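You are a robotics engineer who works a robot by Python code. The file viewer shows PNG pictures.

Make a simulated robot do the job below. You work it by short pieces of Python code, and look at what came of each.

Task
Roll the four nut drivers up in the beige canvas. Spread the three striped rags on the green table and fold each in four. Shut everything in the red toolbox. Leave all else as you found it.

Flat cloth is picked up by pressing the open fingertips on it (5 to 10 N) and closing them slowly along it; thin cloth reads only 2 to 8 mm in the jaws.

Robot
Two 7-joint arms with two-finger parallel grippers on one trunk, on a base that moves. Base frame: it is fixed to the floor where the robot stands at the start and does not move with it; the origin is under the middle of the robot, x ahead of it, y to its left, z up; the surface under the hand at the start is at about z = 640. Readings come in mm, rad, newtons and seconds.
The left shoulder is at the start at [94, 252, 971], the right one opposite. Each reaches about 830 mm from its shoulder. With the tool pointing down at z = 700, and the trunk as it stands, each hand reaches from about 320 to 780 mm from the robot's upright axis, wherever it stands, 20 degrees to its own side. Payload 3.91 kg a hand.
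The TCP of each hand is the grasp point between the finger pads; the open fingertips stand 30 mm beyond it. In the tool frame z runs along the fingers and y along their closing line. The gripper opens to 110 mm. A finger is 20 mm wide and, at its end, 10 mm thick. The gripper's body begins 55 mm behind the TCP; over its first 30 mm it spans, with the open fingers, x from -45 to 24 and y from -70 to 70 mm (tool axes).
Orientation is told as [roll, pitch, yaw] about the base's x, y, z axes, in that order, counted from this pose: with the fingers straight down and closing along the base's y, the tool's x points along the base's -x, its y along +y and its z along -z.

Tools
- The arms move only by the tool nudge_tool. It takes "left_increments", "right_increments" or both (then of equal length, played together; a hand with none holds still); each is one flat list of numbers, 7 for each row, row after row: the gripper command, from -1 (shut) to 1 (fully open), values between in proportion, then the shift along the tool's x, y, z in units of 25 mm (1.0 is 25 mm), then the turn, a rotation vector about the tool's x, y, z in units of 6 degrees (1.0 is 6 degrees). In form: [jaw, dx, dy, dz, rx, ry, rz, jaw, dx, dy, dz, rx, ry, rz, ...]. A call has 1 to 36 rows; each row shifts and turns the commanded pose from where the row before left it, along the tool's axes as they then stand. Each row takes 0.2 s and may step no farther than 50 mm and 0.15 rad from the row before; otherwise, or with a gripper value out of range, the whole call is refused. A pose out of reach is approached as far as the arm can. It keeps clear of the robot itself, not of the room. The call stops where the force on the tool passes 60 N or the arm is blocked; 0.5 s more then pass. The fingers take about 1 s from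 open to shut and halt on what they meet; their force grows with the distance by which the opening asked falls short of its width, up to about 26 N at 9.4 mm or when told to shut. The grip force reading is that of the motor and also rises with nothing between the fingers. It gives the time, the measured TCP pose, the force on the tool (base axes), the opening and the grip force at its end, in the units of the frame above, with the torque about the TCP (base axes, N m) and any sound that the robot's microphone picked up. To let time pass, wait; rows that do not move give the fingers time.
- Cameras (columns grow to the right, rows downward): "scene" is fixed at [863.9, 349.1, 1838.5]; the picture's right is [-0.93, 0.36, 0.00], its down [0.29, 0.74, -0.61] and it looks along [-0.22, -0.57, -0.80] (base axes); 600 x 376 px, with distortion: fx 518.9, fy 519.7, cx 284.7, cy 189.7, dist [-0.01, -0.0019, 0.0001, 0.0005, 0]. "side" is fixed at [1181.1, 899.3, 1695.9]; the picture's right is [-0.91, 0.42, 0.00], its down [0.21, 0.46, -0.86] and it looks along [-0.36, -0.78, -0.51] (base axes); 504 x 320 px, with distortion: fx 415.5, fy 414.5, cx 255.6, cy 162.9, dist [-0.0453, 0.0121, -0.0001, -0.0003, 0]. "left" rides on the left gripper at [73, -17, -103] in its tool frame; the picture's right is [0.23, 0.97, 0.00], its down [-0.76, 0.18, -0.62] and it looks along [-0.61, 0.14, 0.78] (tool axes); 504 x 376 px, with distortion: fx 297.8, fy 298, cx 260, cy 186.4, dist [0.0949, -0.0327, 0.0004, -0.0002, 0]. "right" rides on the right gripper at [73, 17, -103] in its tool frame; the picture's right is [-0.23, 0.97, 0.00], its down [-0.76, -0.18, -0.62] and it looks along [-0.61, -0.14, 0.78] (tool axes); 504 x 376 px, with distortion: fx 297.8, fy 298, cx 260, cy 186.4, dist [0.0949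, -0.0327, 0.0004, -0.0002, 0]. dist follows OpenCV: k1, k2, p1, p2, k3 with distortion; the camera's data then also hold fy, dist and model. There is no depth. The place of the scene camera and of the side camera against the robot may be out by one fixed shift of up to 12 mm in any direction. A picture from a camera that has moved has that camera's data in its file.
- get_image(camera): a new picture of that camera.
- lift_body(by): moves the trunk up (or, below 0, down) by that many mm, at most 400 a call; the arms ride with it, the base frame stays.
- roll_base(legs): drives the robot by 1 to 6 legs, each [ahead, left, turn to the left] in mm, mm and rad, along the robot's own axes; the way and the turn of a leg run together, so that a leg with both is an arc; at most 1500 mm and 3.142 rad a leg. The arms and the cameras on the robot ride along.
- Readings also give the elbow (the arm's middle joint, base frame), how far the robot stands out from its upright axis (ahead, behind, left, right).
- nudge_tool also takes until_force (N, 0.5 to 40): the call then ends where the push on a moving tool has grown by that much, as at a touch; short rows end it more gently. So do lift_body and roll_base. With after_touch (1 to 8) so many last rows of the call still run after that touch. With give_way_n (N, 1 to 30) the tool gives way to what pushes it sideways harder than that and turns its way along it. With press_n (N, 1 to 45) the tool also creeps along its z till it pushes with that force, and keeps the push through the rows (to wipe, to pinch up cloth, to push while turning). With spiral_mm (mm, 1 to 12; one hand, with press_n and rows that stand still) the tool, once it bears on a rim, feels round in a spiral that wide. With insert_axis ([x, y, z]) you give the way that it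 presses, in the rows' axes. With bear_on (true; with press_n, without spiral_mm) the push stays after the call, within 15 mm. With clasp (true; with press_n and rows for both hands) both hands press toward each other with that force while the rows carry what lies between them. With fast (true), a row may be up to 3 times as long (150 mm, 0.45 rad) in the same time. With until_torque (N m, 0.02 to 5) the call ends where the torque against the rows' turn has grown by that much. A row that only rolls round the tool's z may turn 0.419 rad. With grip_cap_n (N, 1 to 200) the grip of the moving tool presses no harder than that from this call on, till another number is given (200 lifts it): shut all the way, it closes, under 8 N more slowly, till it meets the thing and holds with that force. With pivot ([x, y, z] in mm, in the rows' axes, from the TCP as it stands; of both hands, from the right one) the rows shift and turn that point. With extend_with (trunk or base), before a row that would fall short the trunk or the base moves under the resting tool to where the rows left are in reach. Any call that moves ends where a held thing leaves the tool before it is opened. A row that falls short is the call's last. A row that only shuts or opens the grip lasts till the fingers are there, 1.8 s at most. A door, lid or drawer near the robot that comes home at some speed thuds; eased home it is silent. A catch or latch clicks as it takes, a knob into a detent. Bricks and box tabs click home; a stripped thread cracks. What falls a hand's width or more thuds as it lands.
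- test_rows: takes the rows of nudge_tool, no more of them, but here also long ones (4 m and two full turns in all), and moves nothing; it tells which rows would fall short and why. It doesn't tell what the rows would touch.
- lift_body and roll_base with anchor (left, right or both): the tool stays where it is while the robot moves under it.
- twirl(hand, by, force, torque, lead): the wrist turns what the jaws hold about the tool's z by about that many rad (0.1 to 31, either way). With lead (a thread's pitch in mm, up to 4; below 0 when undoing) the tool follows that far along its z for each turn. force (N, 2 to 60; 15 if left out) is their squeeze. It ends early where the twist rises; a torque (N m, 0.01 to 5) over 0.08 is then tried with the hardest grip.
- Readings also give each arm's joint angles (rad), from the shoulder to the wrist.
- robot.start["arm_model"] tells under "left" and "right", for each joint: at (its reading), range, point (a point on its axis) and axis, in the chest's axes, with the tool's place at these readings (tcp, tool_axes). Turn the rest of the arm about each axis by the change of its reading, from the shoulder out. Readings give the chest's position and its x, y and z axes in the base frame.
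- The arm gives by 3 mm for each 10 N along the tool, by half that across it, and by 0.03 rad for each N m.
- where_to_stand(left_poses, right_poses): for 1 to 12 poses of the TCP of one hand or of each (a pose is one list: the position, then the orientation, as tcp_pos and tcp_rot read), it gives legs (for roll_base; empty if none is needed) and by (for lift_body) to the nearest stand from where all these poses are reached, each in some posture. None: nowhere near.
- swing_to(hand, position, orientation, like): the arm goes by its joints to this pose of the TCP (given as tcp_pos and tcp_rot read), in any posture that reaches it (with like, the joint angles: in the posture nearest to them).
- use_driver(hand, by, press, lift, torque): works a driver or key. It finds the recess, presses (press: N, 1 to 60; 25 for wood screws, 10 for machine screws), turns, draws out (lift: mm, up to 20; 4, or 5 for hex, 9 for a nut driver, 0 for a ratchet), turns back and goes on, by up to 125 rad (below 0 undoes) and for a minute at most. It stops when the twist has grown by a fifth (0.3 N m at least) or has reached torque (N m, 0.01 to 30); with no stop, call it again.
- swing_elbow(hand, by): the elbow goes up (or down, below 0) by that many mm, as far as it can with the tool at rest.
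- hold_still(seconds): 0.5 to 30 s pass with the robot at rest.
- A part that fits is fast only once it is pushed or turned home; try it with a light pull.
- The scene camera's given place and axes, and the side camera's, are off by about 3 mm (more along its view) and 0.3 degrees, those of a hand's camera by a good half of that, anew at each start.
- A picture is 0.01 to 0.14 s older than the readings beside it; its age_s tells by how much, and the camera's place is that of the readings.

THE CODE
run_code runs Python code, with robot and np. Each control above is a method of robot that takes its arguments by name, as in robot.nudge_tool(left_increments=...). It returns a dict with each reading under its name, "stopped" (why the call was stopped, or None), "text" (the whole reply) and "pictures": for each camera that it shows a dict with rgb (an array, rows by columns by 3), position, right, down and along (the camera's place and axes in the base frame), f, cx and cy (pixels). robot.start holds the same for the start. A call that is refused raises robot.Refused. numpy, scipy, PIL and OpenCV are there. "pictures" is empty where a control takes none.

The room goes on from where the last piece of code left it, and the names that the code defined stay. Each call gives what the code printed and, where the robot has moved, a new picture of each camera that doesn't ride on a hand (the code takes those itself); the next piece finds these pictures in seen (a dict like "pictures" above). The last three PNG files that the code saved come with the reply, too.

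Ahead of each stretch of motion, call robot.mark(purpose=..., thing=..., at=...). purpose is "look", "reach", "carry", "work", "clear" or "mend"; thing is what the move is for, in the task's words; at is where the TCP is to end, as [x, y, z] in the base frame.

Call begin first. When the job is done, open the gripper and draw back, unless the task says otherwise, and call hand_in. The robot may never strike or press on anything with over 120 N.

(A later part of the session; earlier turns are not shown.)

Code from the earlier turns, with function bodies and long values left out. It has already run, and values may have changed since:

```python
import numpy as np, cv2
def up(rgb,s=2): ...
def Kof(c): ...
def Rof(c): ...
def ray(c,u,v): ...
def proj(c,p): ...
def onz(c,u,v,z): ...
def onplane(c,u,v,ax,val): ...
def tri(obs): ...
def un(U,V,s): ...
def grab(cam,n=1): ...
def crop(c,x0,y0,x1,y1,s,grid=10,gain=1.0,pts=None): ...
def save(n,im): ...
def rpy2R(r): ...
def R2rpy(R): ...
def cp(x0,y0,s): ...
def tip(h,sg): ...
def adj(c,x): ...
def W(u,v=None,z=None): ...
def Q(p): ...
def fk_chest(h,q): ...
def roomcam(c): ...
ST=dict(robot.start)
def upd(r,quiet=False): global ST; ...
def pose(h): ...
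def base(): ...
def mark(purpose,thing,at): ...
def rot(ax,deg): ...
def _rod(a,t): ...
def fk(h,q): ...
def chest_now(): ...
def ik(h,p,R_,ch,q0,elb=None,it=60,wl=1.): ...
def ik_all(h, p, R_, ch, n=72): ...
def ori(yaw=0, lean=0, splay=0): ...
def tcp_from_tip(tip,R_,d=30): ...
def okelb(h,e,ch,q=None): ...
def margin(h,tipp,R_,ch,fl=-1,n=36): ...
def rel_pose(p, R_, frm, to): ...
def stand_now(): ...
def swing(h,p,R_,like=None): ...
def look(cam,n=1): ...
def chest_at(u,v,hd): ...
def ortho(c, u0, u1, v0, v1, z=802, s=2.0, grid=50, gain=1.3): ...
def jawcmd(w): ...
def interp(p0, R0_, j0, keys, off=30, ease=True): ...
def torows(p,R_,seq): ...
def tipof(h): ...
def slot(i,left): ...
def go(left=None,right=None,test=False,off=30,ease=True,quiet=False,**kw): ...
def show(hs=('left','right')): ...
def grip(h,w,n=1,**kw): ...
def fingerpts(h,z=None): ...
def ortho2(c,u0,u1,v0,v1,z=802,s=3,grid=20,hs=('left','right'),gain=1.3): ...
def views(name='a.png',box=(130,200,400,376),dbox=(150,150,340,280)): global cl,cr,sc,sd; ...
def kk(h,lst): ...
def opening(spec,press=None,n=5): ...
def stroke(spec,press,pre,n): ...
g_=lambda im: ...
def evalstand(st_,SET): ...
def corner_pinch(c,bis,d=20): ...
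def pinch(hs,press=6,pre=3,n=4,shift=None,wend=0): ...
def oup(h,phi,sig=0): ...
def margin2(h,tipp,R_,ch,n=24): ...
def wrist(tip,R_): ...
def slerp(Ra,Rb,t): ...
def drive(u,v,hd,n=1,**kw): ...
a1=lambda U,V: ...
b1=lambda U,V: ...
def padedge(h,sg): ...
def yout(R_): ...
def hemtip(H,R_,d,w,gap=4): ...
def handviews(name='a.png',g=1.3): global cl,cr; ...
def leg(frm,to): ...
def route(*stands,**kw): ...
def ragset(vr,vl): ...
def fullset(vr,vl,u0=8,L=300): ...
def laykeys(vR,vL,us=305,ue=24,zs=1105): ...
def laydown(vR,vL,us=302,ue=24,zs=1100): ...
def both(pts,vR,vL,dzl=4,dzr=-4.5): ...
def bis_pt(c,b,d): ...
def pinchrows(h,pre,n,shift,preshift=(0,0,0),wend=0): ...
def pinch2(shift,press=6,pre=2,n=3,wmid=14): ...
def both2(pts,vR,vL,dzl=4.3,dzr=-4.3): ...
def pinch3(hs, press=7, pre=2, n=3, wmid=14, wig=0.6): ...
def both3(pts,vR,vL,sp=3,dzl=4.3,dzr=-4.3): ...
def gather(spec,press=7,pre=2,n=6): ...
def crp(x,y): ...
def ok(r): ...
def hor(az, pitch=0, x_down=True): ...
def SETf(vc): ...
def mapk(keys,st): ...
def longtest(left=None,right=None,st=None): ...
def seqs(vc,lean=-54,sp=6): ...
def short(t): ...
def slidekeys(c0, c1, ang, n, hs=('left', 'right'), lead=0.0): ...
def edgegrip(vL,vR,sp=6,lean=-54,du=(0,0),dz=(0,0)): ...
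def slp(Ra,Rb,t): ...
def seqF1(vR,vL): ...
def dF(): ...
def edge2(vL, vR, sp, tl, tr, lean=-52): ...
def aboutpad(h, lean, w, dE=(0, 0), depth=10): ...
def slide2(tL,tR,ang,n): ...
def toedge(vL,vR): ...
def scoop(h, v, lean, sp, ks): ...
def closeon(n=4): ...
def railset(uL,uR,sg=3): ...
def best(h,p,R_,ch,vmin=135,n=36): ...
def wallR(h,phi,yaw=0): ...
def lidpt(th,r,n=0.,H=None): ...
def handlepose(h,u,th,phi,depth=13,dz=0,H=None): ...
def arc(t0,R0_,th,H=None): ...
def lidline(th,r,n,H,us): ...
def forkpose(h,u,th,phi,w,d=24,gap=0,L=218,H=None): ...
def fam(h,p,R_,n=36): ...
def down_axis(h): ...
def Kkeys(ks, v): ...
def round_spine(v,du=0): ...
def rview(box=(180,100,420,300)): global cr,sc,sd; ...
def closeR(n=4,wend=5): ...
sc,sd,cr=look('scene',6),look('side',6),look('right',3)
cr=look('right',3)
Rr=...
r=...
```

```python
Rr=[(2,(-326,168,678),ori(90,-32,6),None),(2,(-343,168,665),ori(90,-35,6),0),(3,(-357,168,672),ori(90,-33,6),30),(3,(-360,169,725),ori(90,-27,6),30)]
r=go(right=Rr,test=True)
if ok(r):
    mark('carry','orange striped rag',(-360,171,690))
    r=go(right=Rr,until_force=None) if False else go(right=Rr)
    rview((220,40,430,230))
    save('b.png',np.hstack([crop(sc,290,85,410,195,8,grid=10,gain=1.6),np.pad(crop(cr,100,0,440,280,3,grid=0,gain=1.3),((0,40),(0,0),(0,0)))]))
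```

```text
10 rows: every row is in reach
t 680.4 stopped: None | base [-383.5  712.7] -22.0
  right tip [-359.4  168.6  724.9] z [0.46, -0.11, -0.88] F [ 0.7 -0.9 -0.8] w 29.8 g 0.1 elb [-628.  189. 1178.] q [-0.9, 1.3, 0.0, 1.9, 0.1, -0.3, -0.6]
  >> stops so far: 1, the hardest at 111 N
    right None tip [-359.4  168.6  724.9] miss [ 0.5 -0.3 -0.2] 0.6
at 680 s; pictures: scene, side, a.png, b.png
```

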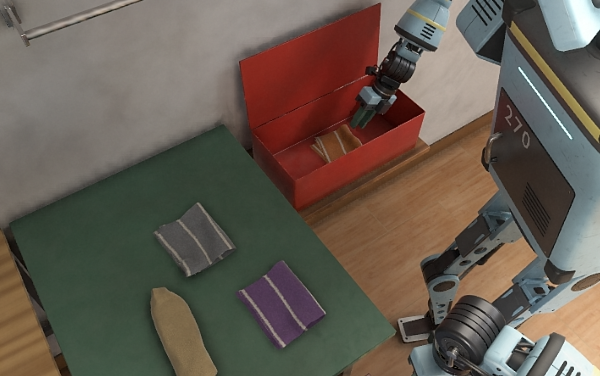

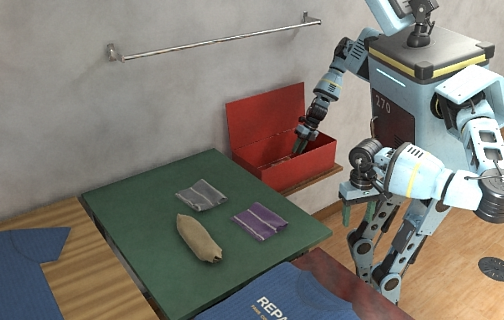

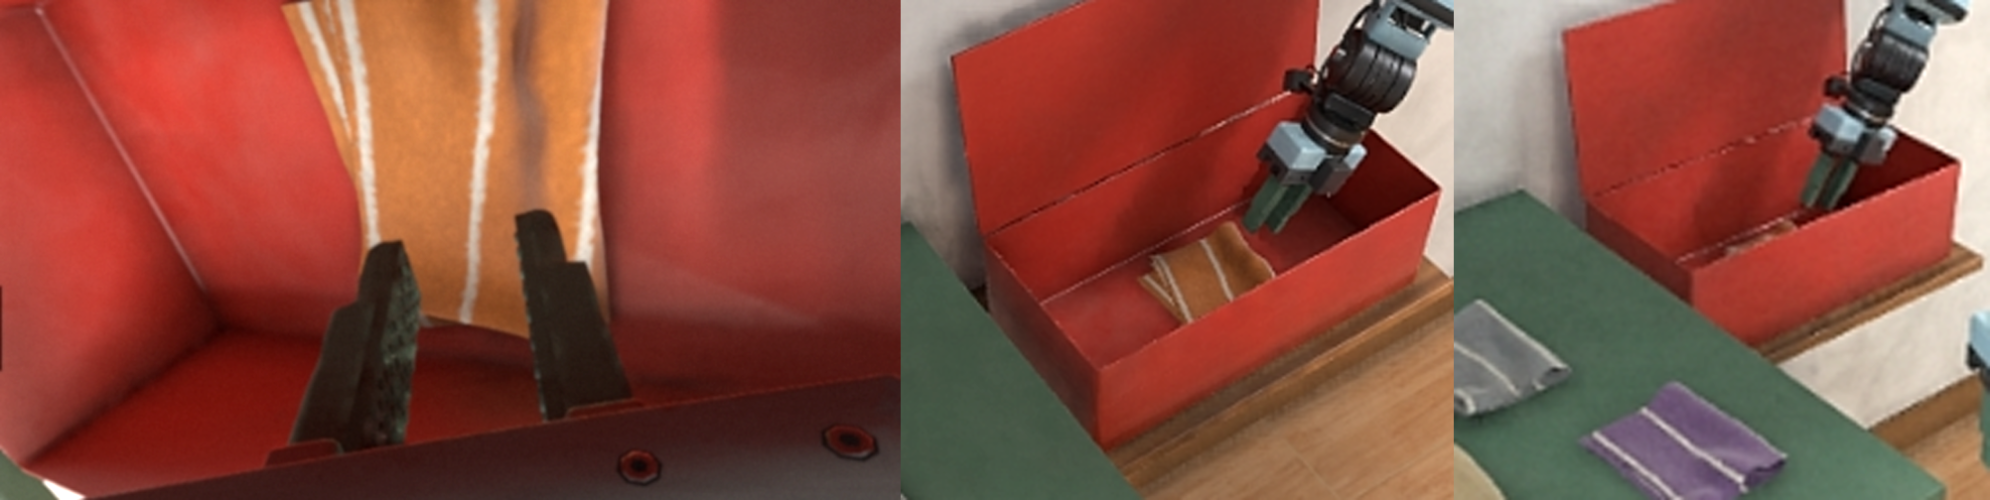

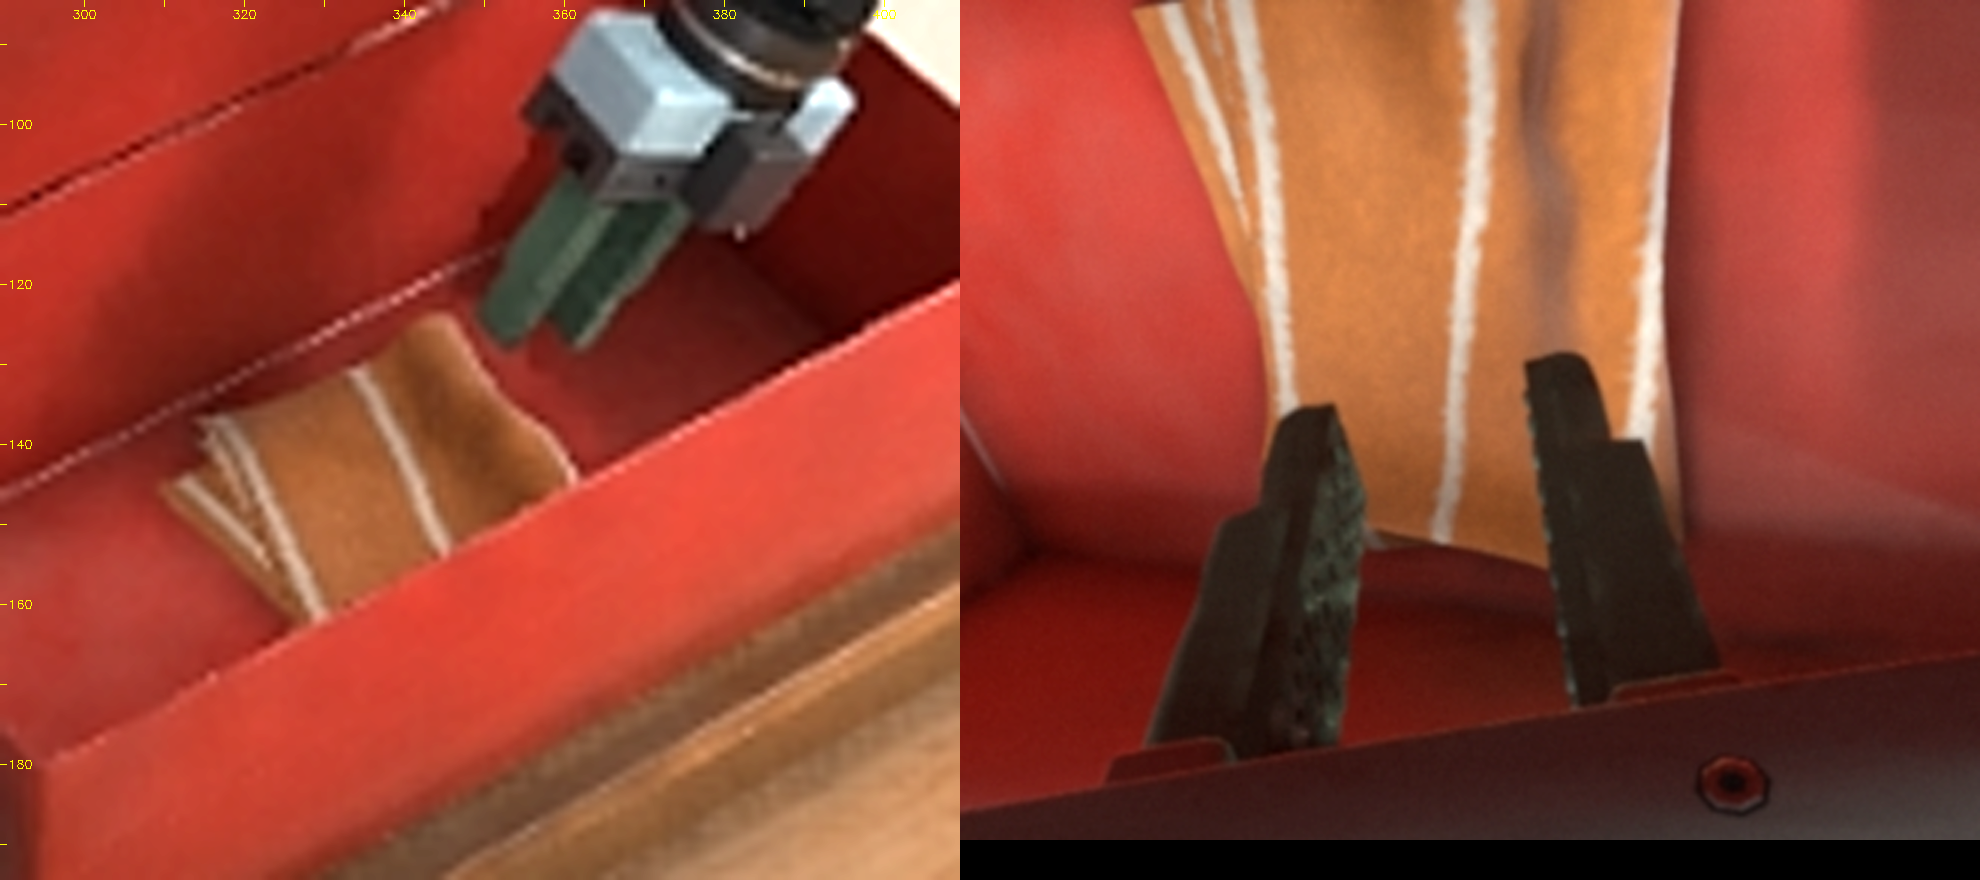

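```python
cr=look('right',4); sc=look('scene',5)
save('a.png',np.hstack([ortho2(sc,-420,-160,50,290,657,3.6,hs=(),gain=1.6),ortho2(cr,-420,-160,50,290,653,3.6,hs=(),gain=1.2)]))
save('b.png',crop(cr,120,0,380,240,4.5,grid=0,gain=1.5))
```

```text
at 680 s; pictures: a.png, b.png
```

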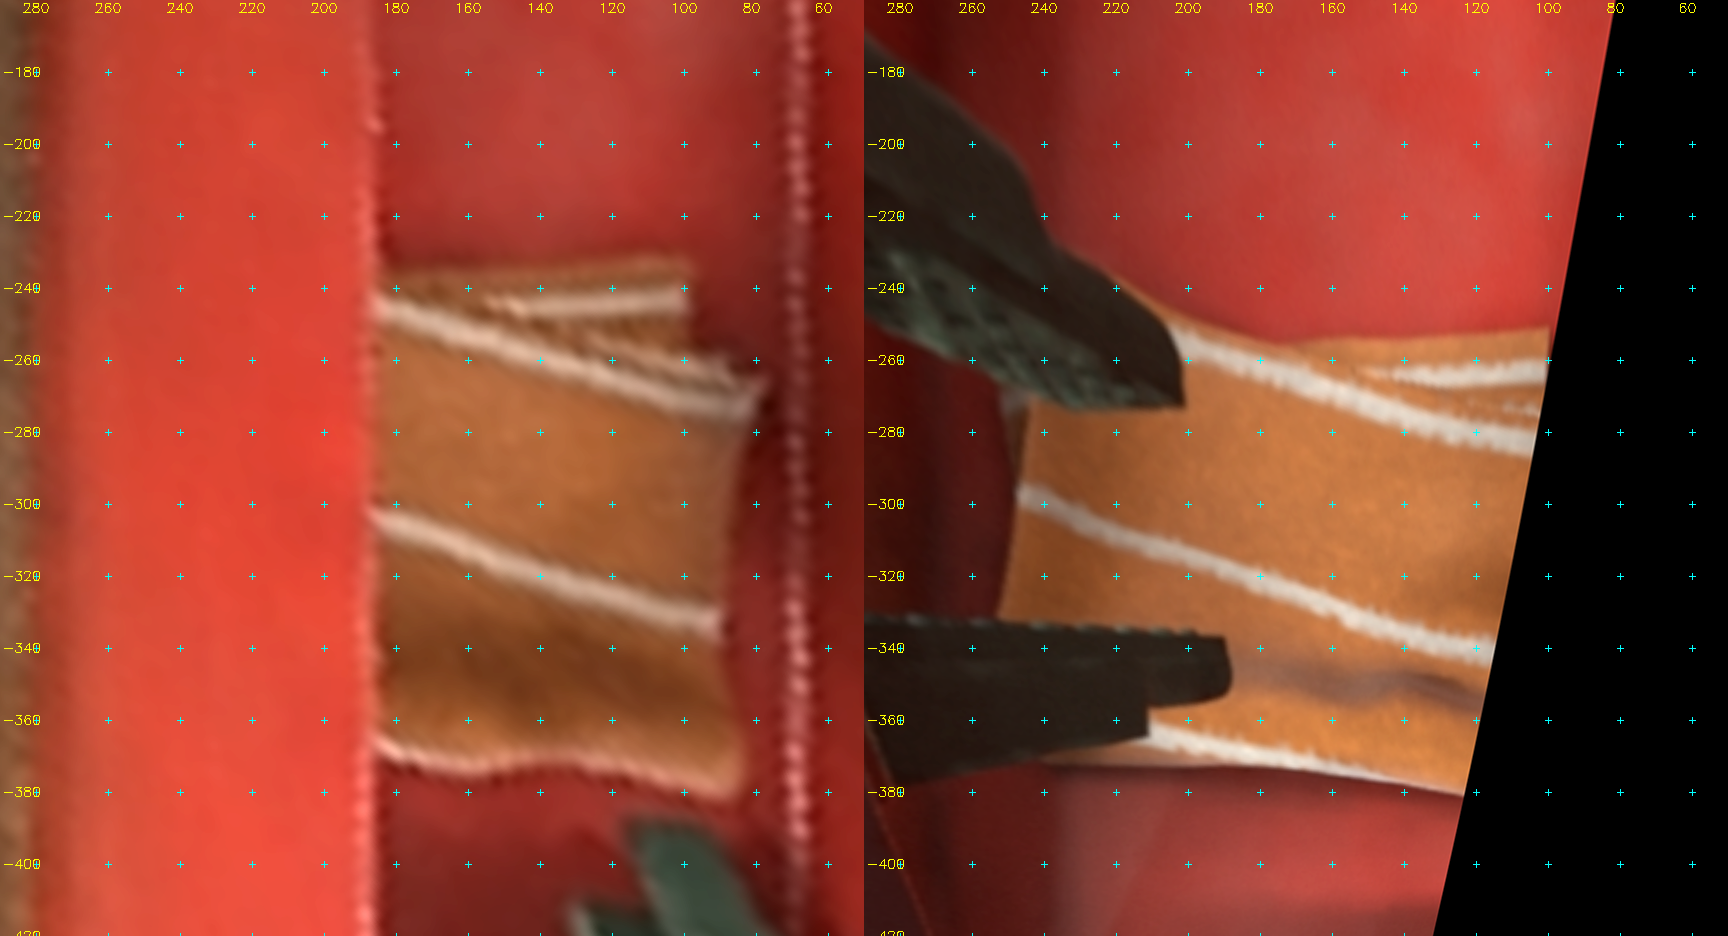

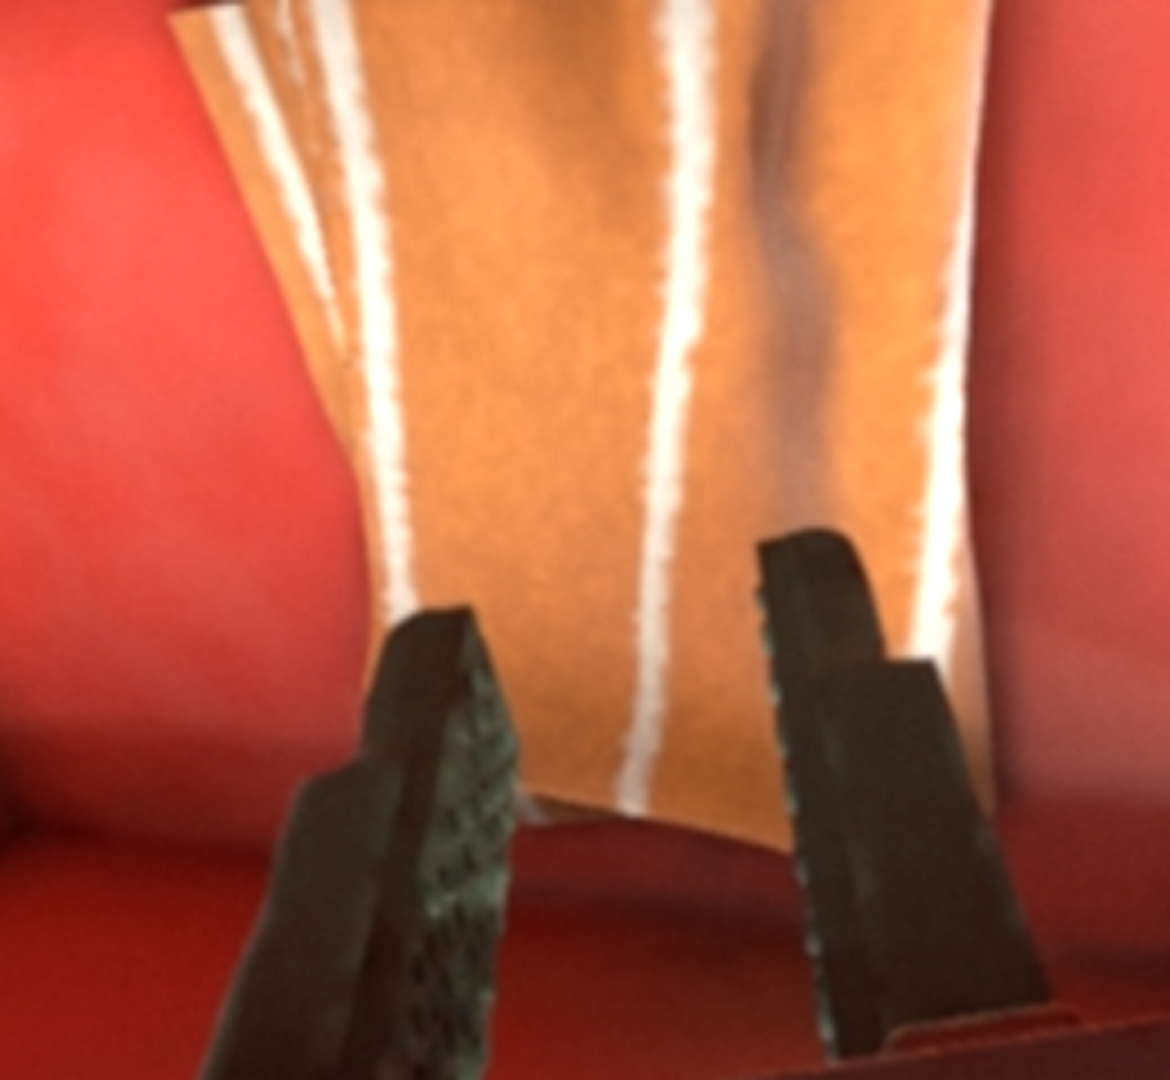

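```python
Rd=ori(90,-40,0)
Rr=[(4,(-240,176,785),ori(90,-28,6),26),(4,(-95,212,842),ori(90,-32,4),22),(5,(110,272,858),ori(90,-38,1),20),(4,(230,292,842),Rd,20),(2,(237,292,811.5),Rd,20)]
r=go(right=Rr,test=True)
if ok(r):
    mark('reach','grey striped rag',(218,292,834))
    r=go(right=Rr)
    cr=look('right',2); sc=look('scene',2)
    save('a.png',np.hstack([crop(cr,0,0,504,280,1.8,grid=0,gain=1.3),crop(sc,130,160,290,286,4,grid=0,gain=1.3)]))
```

```text
19 rows: every row is in reach
t 684.5 stopped: None | base [-383.5  712.7] -22.0
  right tip [237.5 295.5 810.6] z [0.64, 0.0, -0.77] F [ 0.2 -0.8  1.2] w 19.7 g 0.1 elb [-191.  357. 1072.] q [1.2, 0.1, -0.7, 0.5, 0.8, -0.7, -1.8]
  >> stops so far: 1, the hardest at 111 N
    right None tip [237.5 295.5 810.6] miss [ 0.6  3.4 -0.8] 0.6
at 684 s; pictures: scene, side, a.png
```

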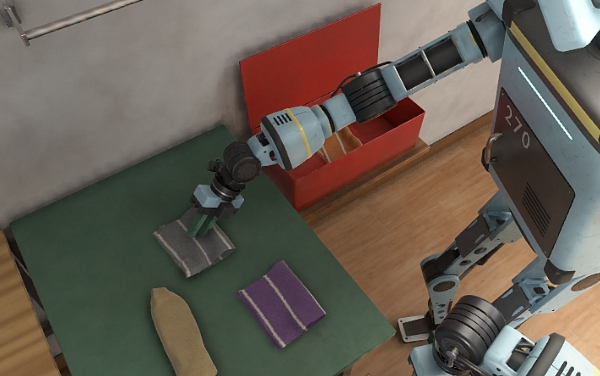

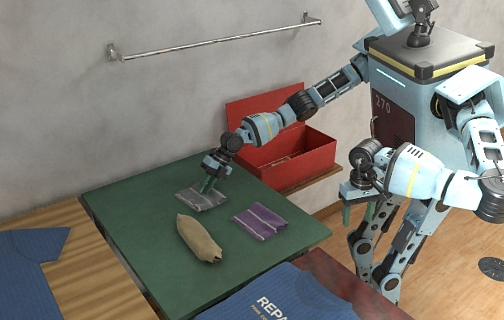

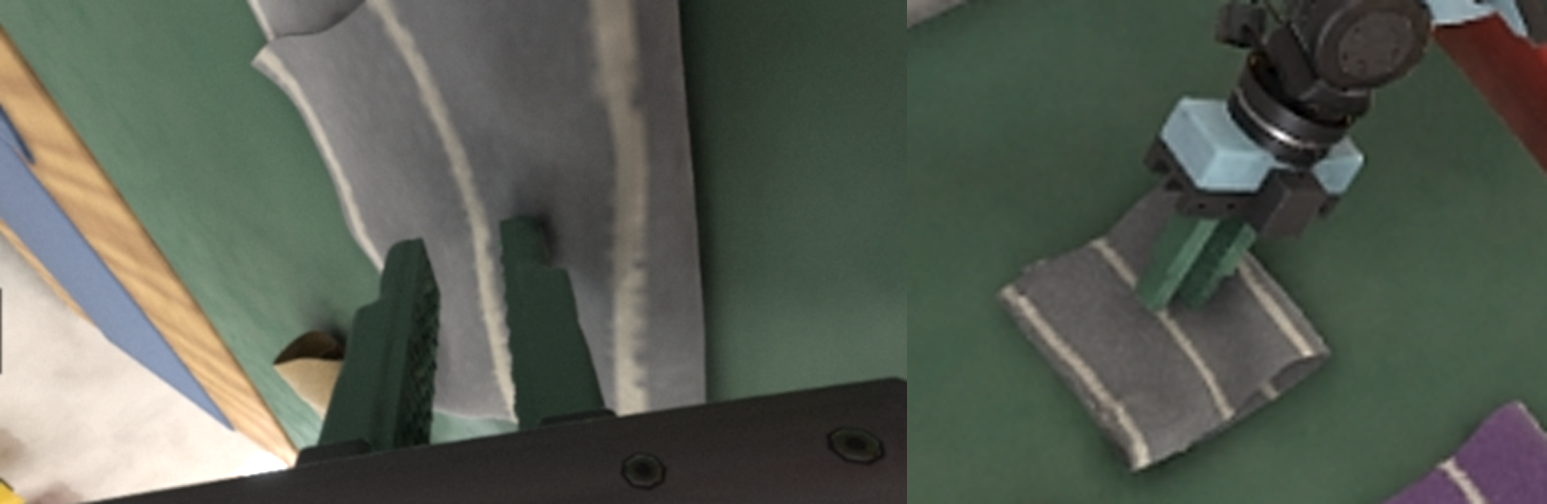

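```python
cr=look('right',5); sc=look('scene',8); sd=look('side',8)
save('a.png',np.hstack([ortho2(sc,150,340,180,400,806,4.4,hs=(),gain=1.7),crop(sd,168,168,238,222,14,grid=0,gain=1.7)[:836].copy() if False else np.pad(crop(sd,168,168,238,222,14,grid=0,gain=1.7),((0,80),(0,0),(0,0)))]))
save('b.png',crop(cr,100,0,440,260,4,grid=0,gain=1.6))
```

```text
at 684 s; pictures: a.png, b.png
```

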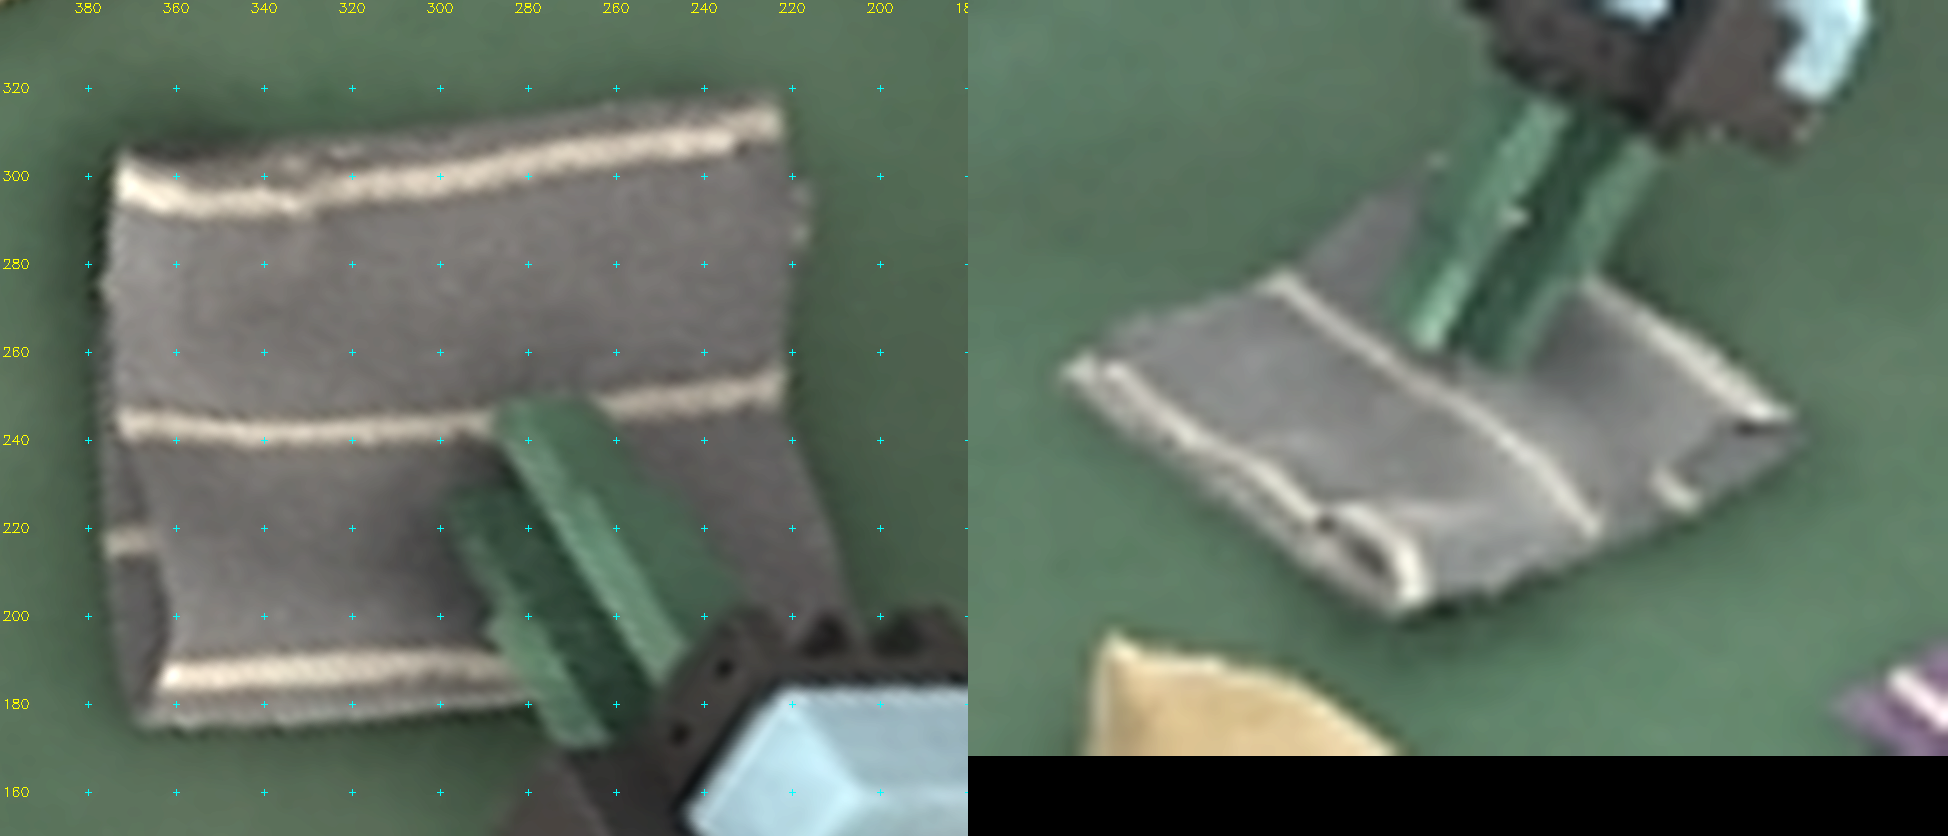

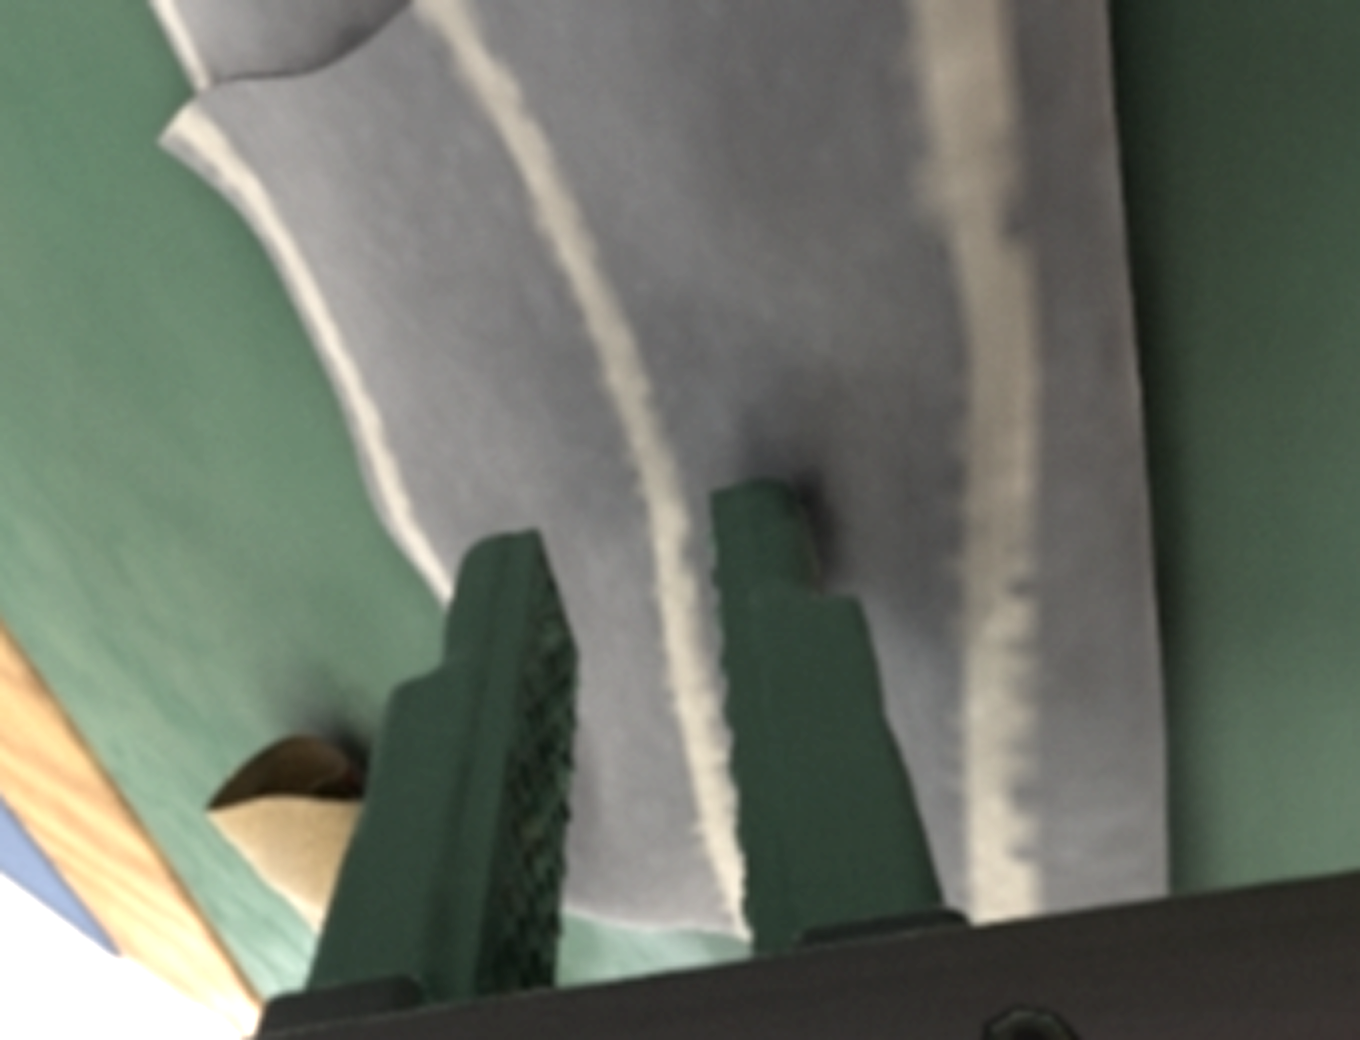

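```python
mark('work','grey striped rag',(10,331,834))
t=tipof('right')
r=go(right=[(12,np.array([t[0]-210,331,t[2]-.5]),ori(88.5,-38,0),None)],press_n=2.6,insert_axis=down_axis('right'))
cr=look('right',2); sc=look('scene',2)
save('a.png',np.hstack([crop(cr,0,0,504,280,1.8,grid=0,gain=1.3),ortho2(sc,-60,150,200,440,806,2.4)]))
```

```text
t 687.4 stopped: None | base [-383.5  712.7] -22.0
  right tip [ 27.3 331.3 810.6] z [0.62, 0.0, -0.78] F [ 1.9 -1.   3.2] w 19.2 g 0.0 elb [-412.  266.  977.] q [0.6, 0.6, -0.7, 1.8, 0.5, -1.0, -1.2]
  >> stops so far: 1, the hardest at 111 N
    right None tip [ 27.3 331.3 810.6] miss [-0.4  0.2  0.3] 0.7
at 687 s; pictures: scene, side, a.png
```

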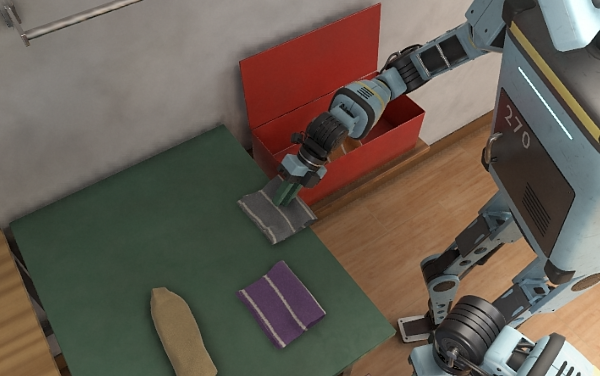

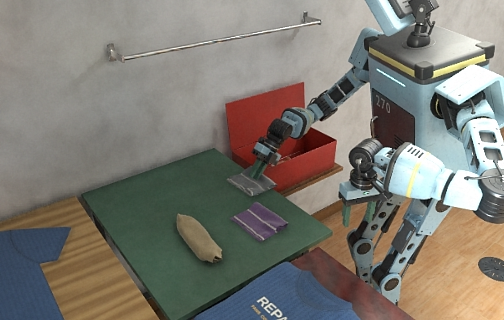

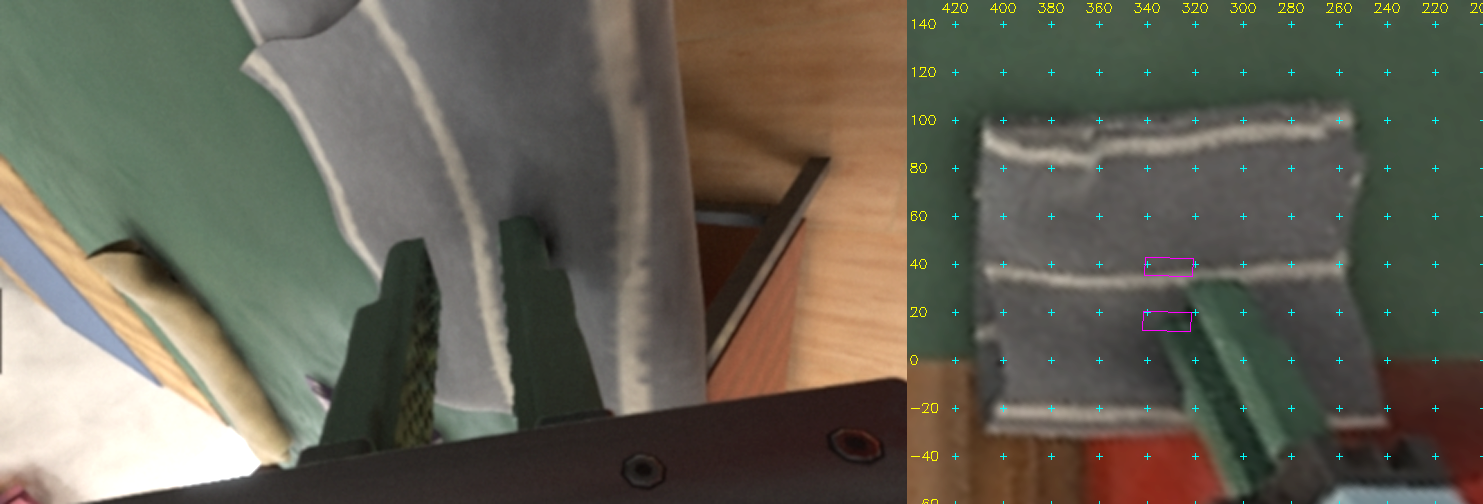

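```python
Rr=round_spine(331)
Rr[0]=Kkeys([(1,16,824,24,-39,1)],331)[0]; Rr[1]=Kkeys([(2,-22,837,40,-45,3)],331)[0]
r=go(right=Rr,test=True)
if ok(r):
    mark('reach','grey striped rag',Rr[-1][1]-30*Rr[-1][2][:,2])
    r=go(right=Rr)
rview((200,110,370,270))
```

```text
12 rows: every row is in reach
t 690.6 stopped: None | base [-383.5  712.7] -22.0
  right tip [  3.1 331.5 813.4] z [0.79, -0.11, -0.6] F [ 0.4 -0.4 -0.5] w 32.5 g 0.0 elb [-471.  284.  961.] q [0.3, 0.6, -0.6, 1.9, 0.1, -0.8, -1.0]
  >> stops so far: 1, the hardest at 111 N
    right None tip [  3.1 331.5 813.4] miss [-1.4  0.5 -1.2] 0.5
at 691 s; pictures: scene, side, a.png
```

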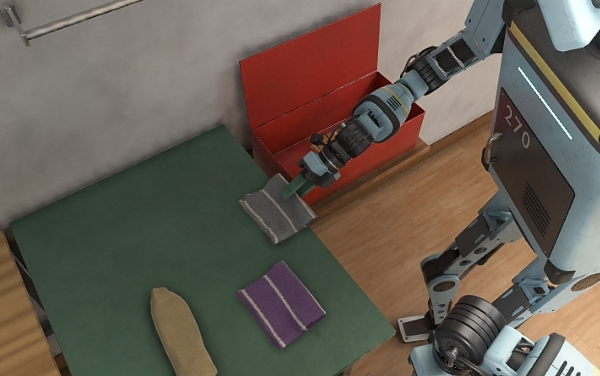

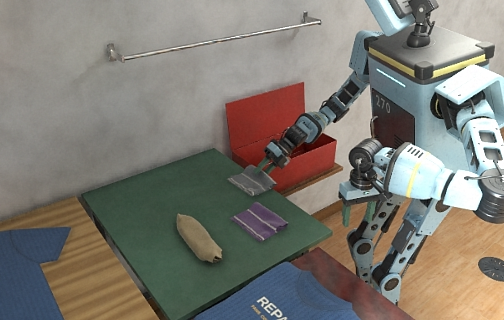

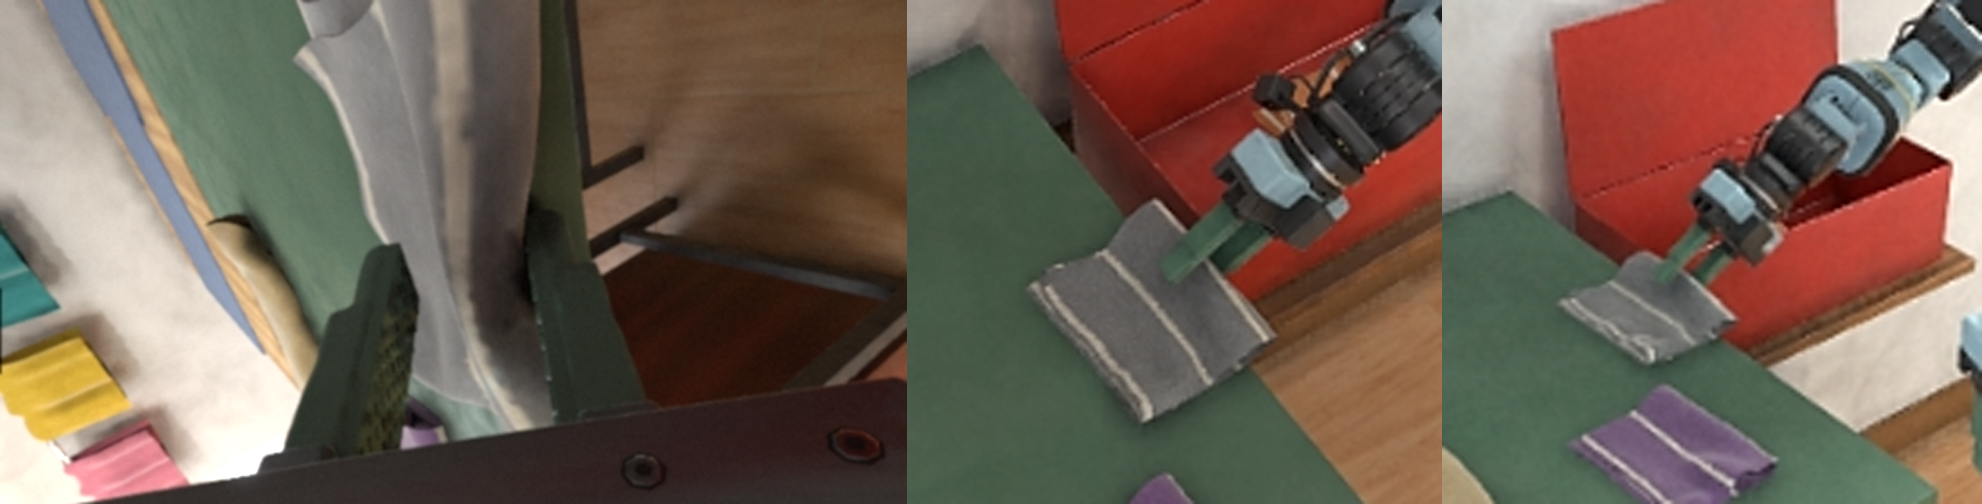

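```python
r=closeR()
def liftkeys(v):
    return [(2,(0,v,832),ori(90,-43,6),None),(3,(14,v,872),ori(90,-25,6),None),(3,(22,v-6,910),ori(90,-9,6),None)]
Rr=liftkeys(331)+[(3,(-28,272,918),ori(90,-6,6),None),(3,(-82,195,908),ori(90,-6,6),None),(2,(-93,174,872),ori(90,-6,6),None),(3,(-95,172,806),ori(90,-7,6),None)]
r=go(right=Rr,test=True)
if ok(r) and 3<ST['right_grip_width']<14:
    mark('carry','grey striped rag',(-99,175,835))
    r=go(right=Rr)
    rview((220,40,430,230))
    save('b.png',np.hstack([crop(sc,250,95,340,195,9,grid=10,gain=1.6),crop(sd,228,120,298,195,12,grid=10,gain=1.6)]))
```

```text
t 691.9 stopped: None | base [-383.5  712.7] -22.0
  right tip [ -4.4 331.8 802.6] z [0.79, -0.11, -0.6] F [ 0.7 -0.1  0.2] w 4.5 g 19.6 elb [-478.  286.  960.] q [0.3, 0.6, -0.6, 1.9, 0.1, -0.8, -1.0]
  >> stops so far: 1, the hardest at 111 N
    right None tip [ -4.4 331.8 802.6] miss [0.9 0.4 0.1] 0.0
19 rows: every row is in reach
t 696.3 stopped: None | base [-383.5  712.6] -22.0
  right tip [-96.2 171.4 804.8] z [0.13, -0.1, -0.99] F [ 0.8 -1.3 -0.9] w 4.2 g 19.1 elb [-431.  196. 1049.] q [0.7, 0.9, -0.7, 1.6, 0.9, -1.4, -1.5]
  >> stops so far: 1, the hardest at 111 N
    right None tip [-96.2 171.4 804.8] miss [-1.3 -0.6 -1.2] 0.4
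at 698 s; pictures: scene, side, a.png, b.png
```

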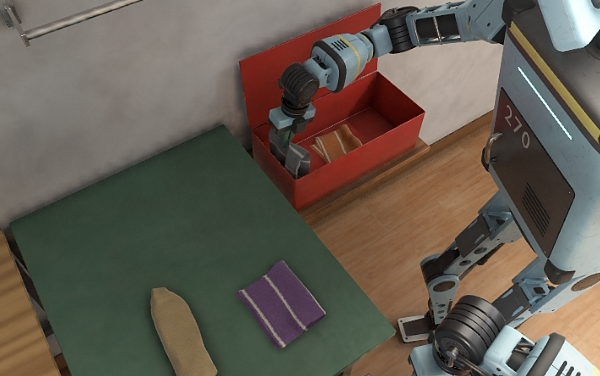

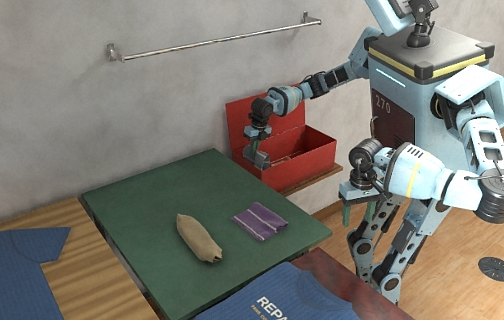

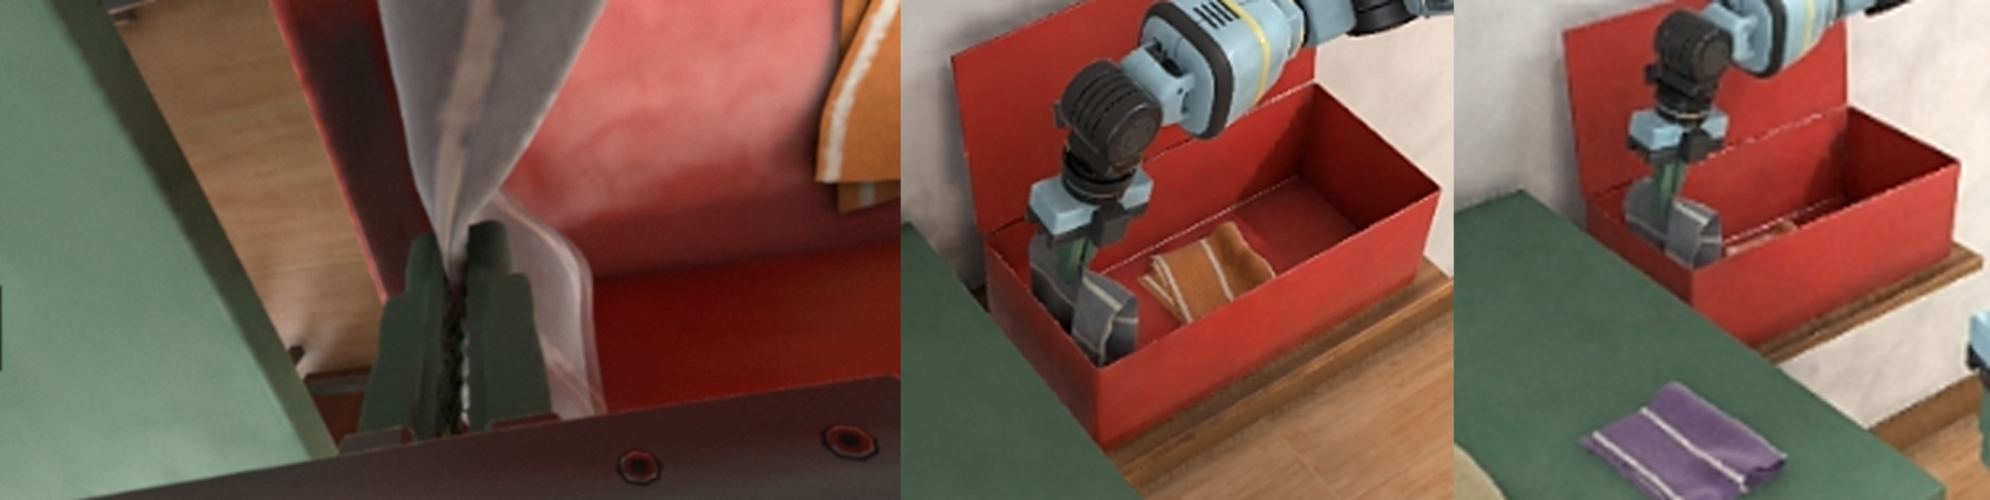

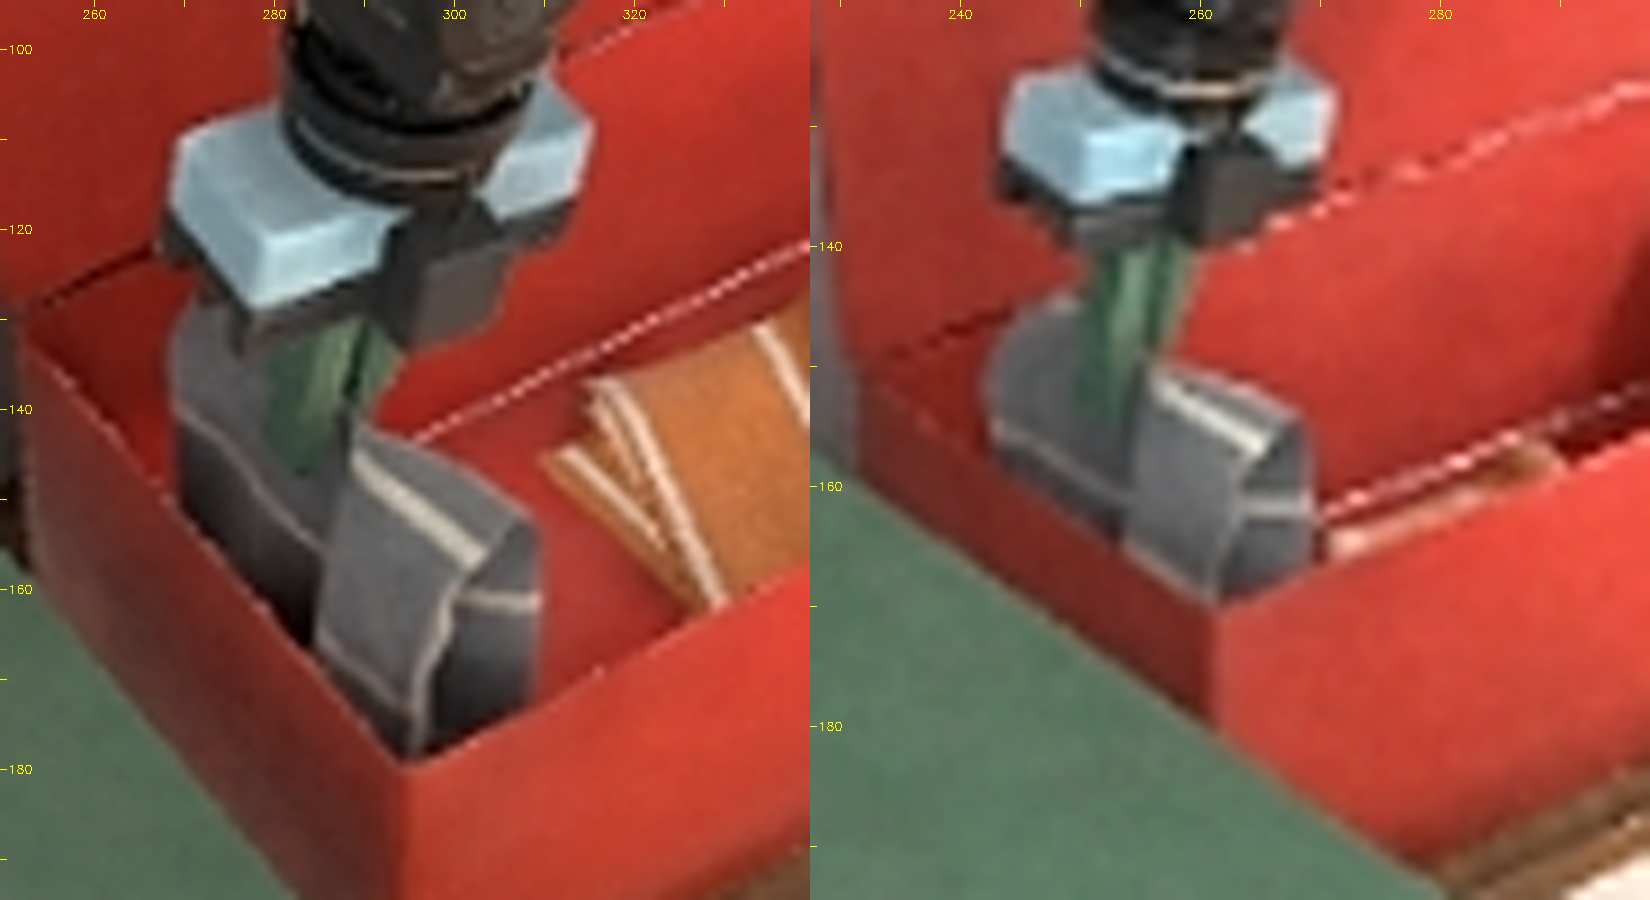

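```python
Rr=[(4,(-116,172,765),ori(90,-31,6),None)]
r=go(right=Rr,test=True)
if ok(r):
    r=go(right=Rr)
    rview((220,40,430,230))
    save('b.png',np.hstack([crop(sc,250,105,350,205,9,grid=10,gain=1.8),np.pad(crop(cr,130,0,450,280,3.2,grid=0,gain=1.4),((0,4),(0,0),(0,0)))]))
```

```text
4 rows: every row is in reach
t 699.2 stopped: None | base [-383.5  712.7] -22.0
  right tip [-115.2  172.4  765.4] z [0.51, -0.11, -0.85] F [ 0.8 -0.8 -1. ] w 4.2 g 19.2 elb [-520.  200. 1052.] q [0.3, 1.0, -0.6, 1.7, 0.7, -0.8, -1.4]
  >> stops so far: 1, the hardest at 111 N
    right None tip [-115.2  172.4  765.4] miss [0.9 0.4 0.4] 0.2
at 700 s; pictures: scene, side, a.png, b.png
```

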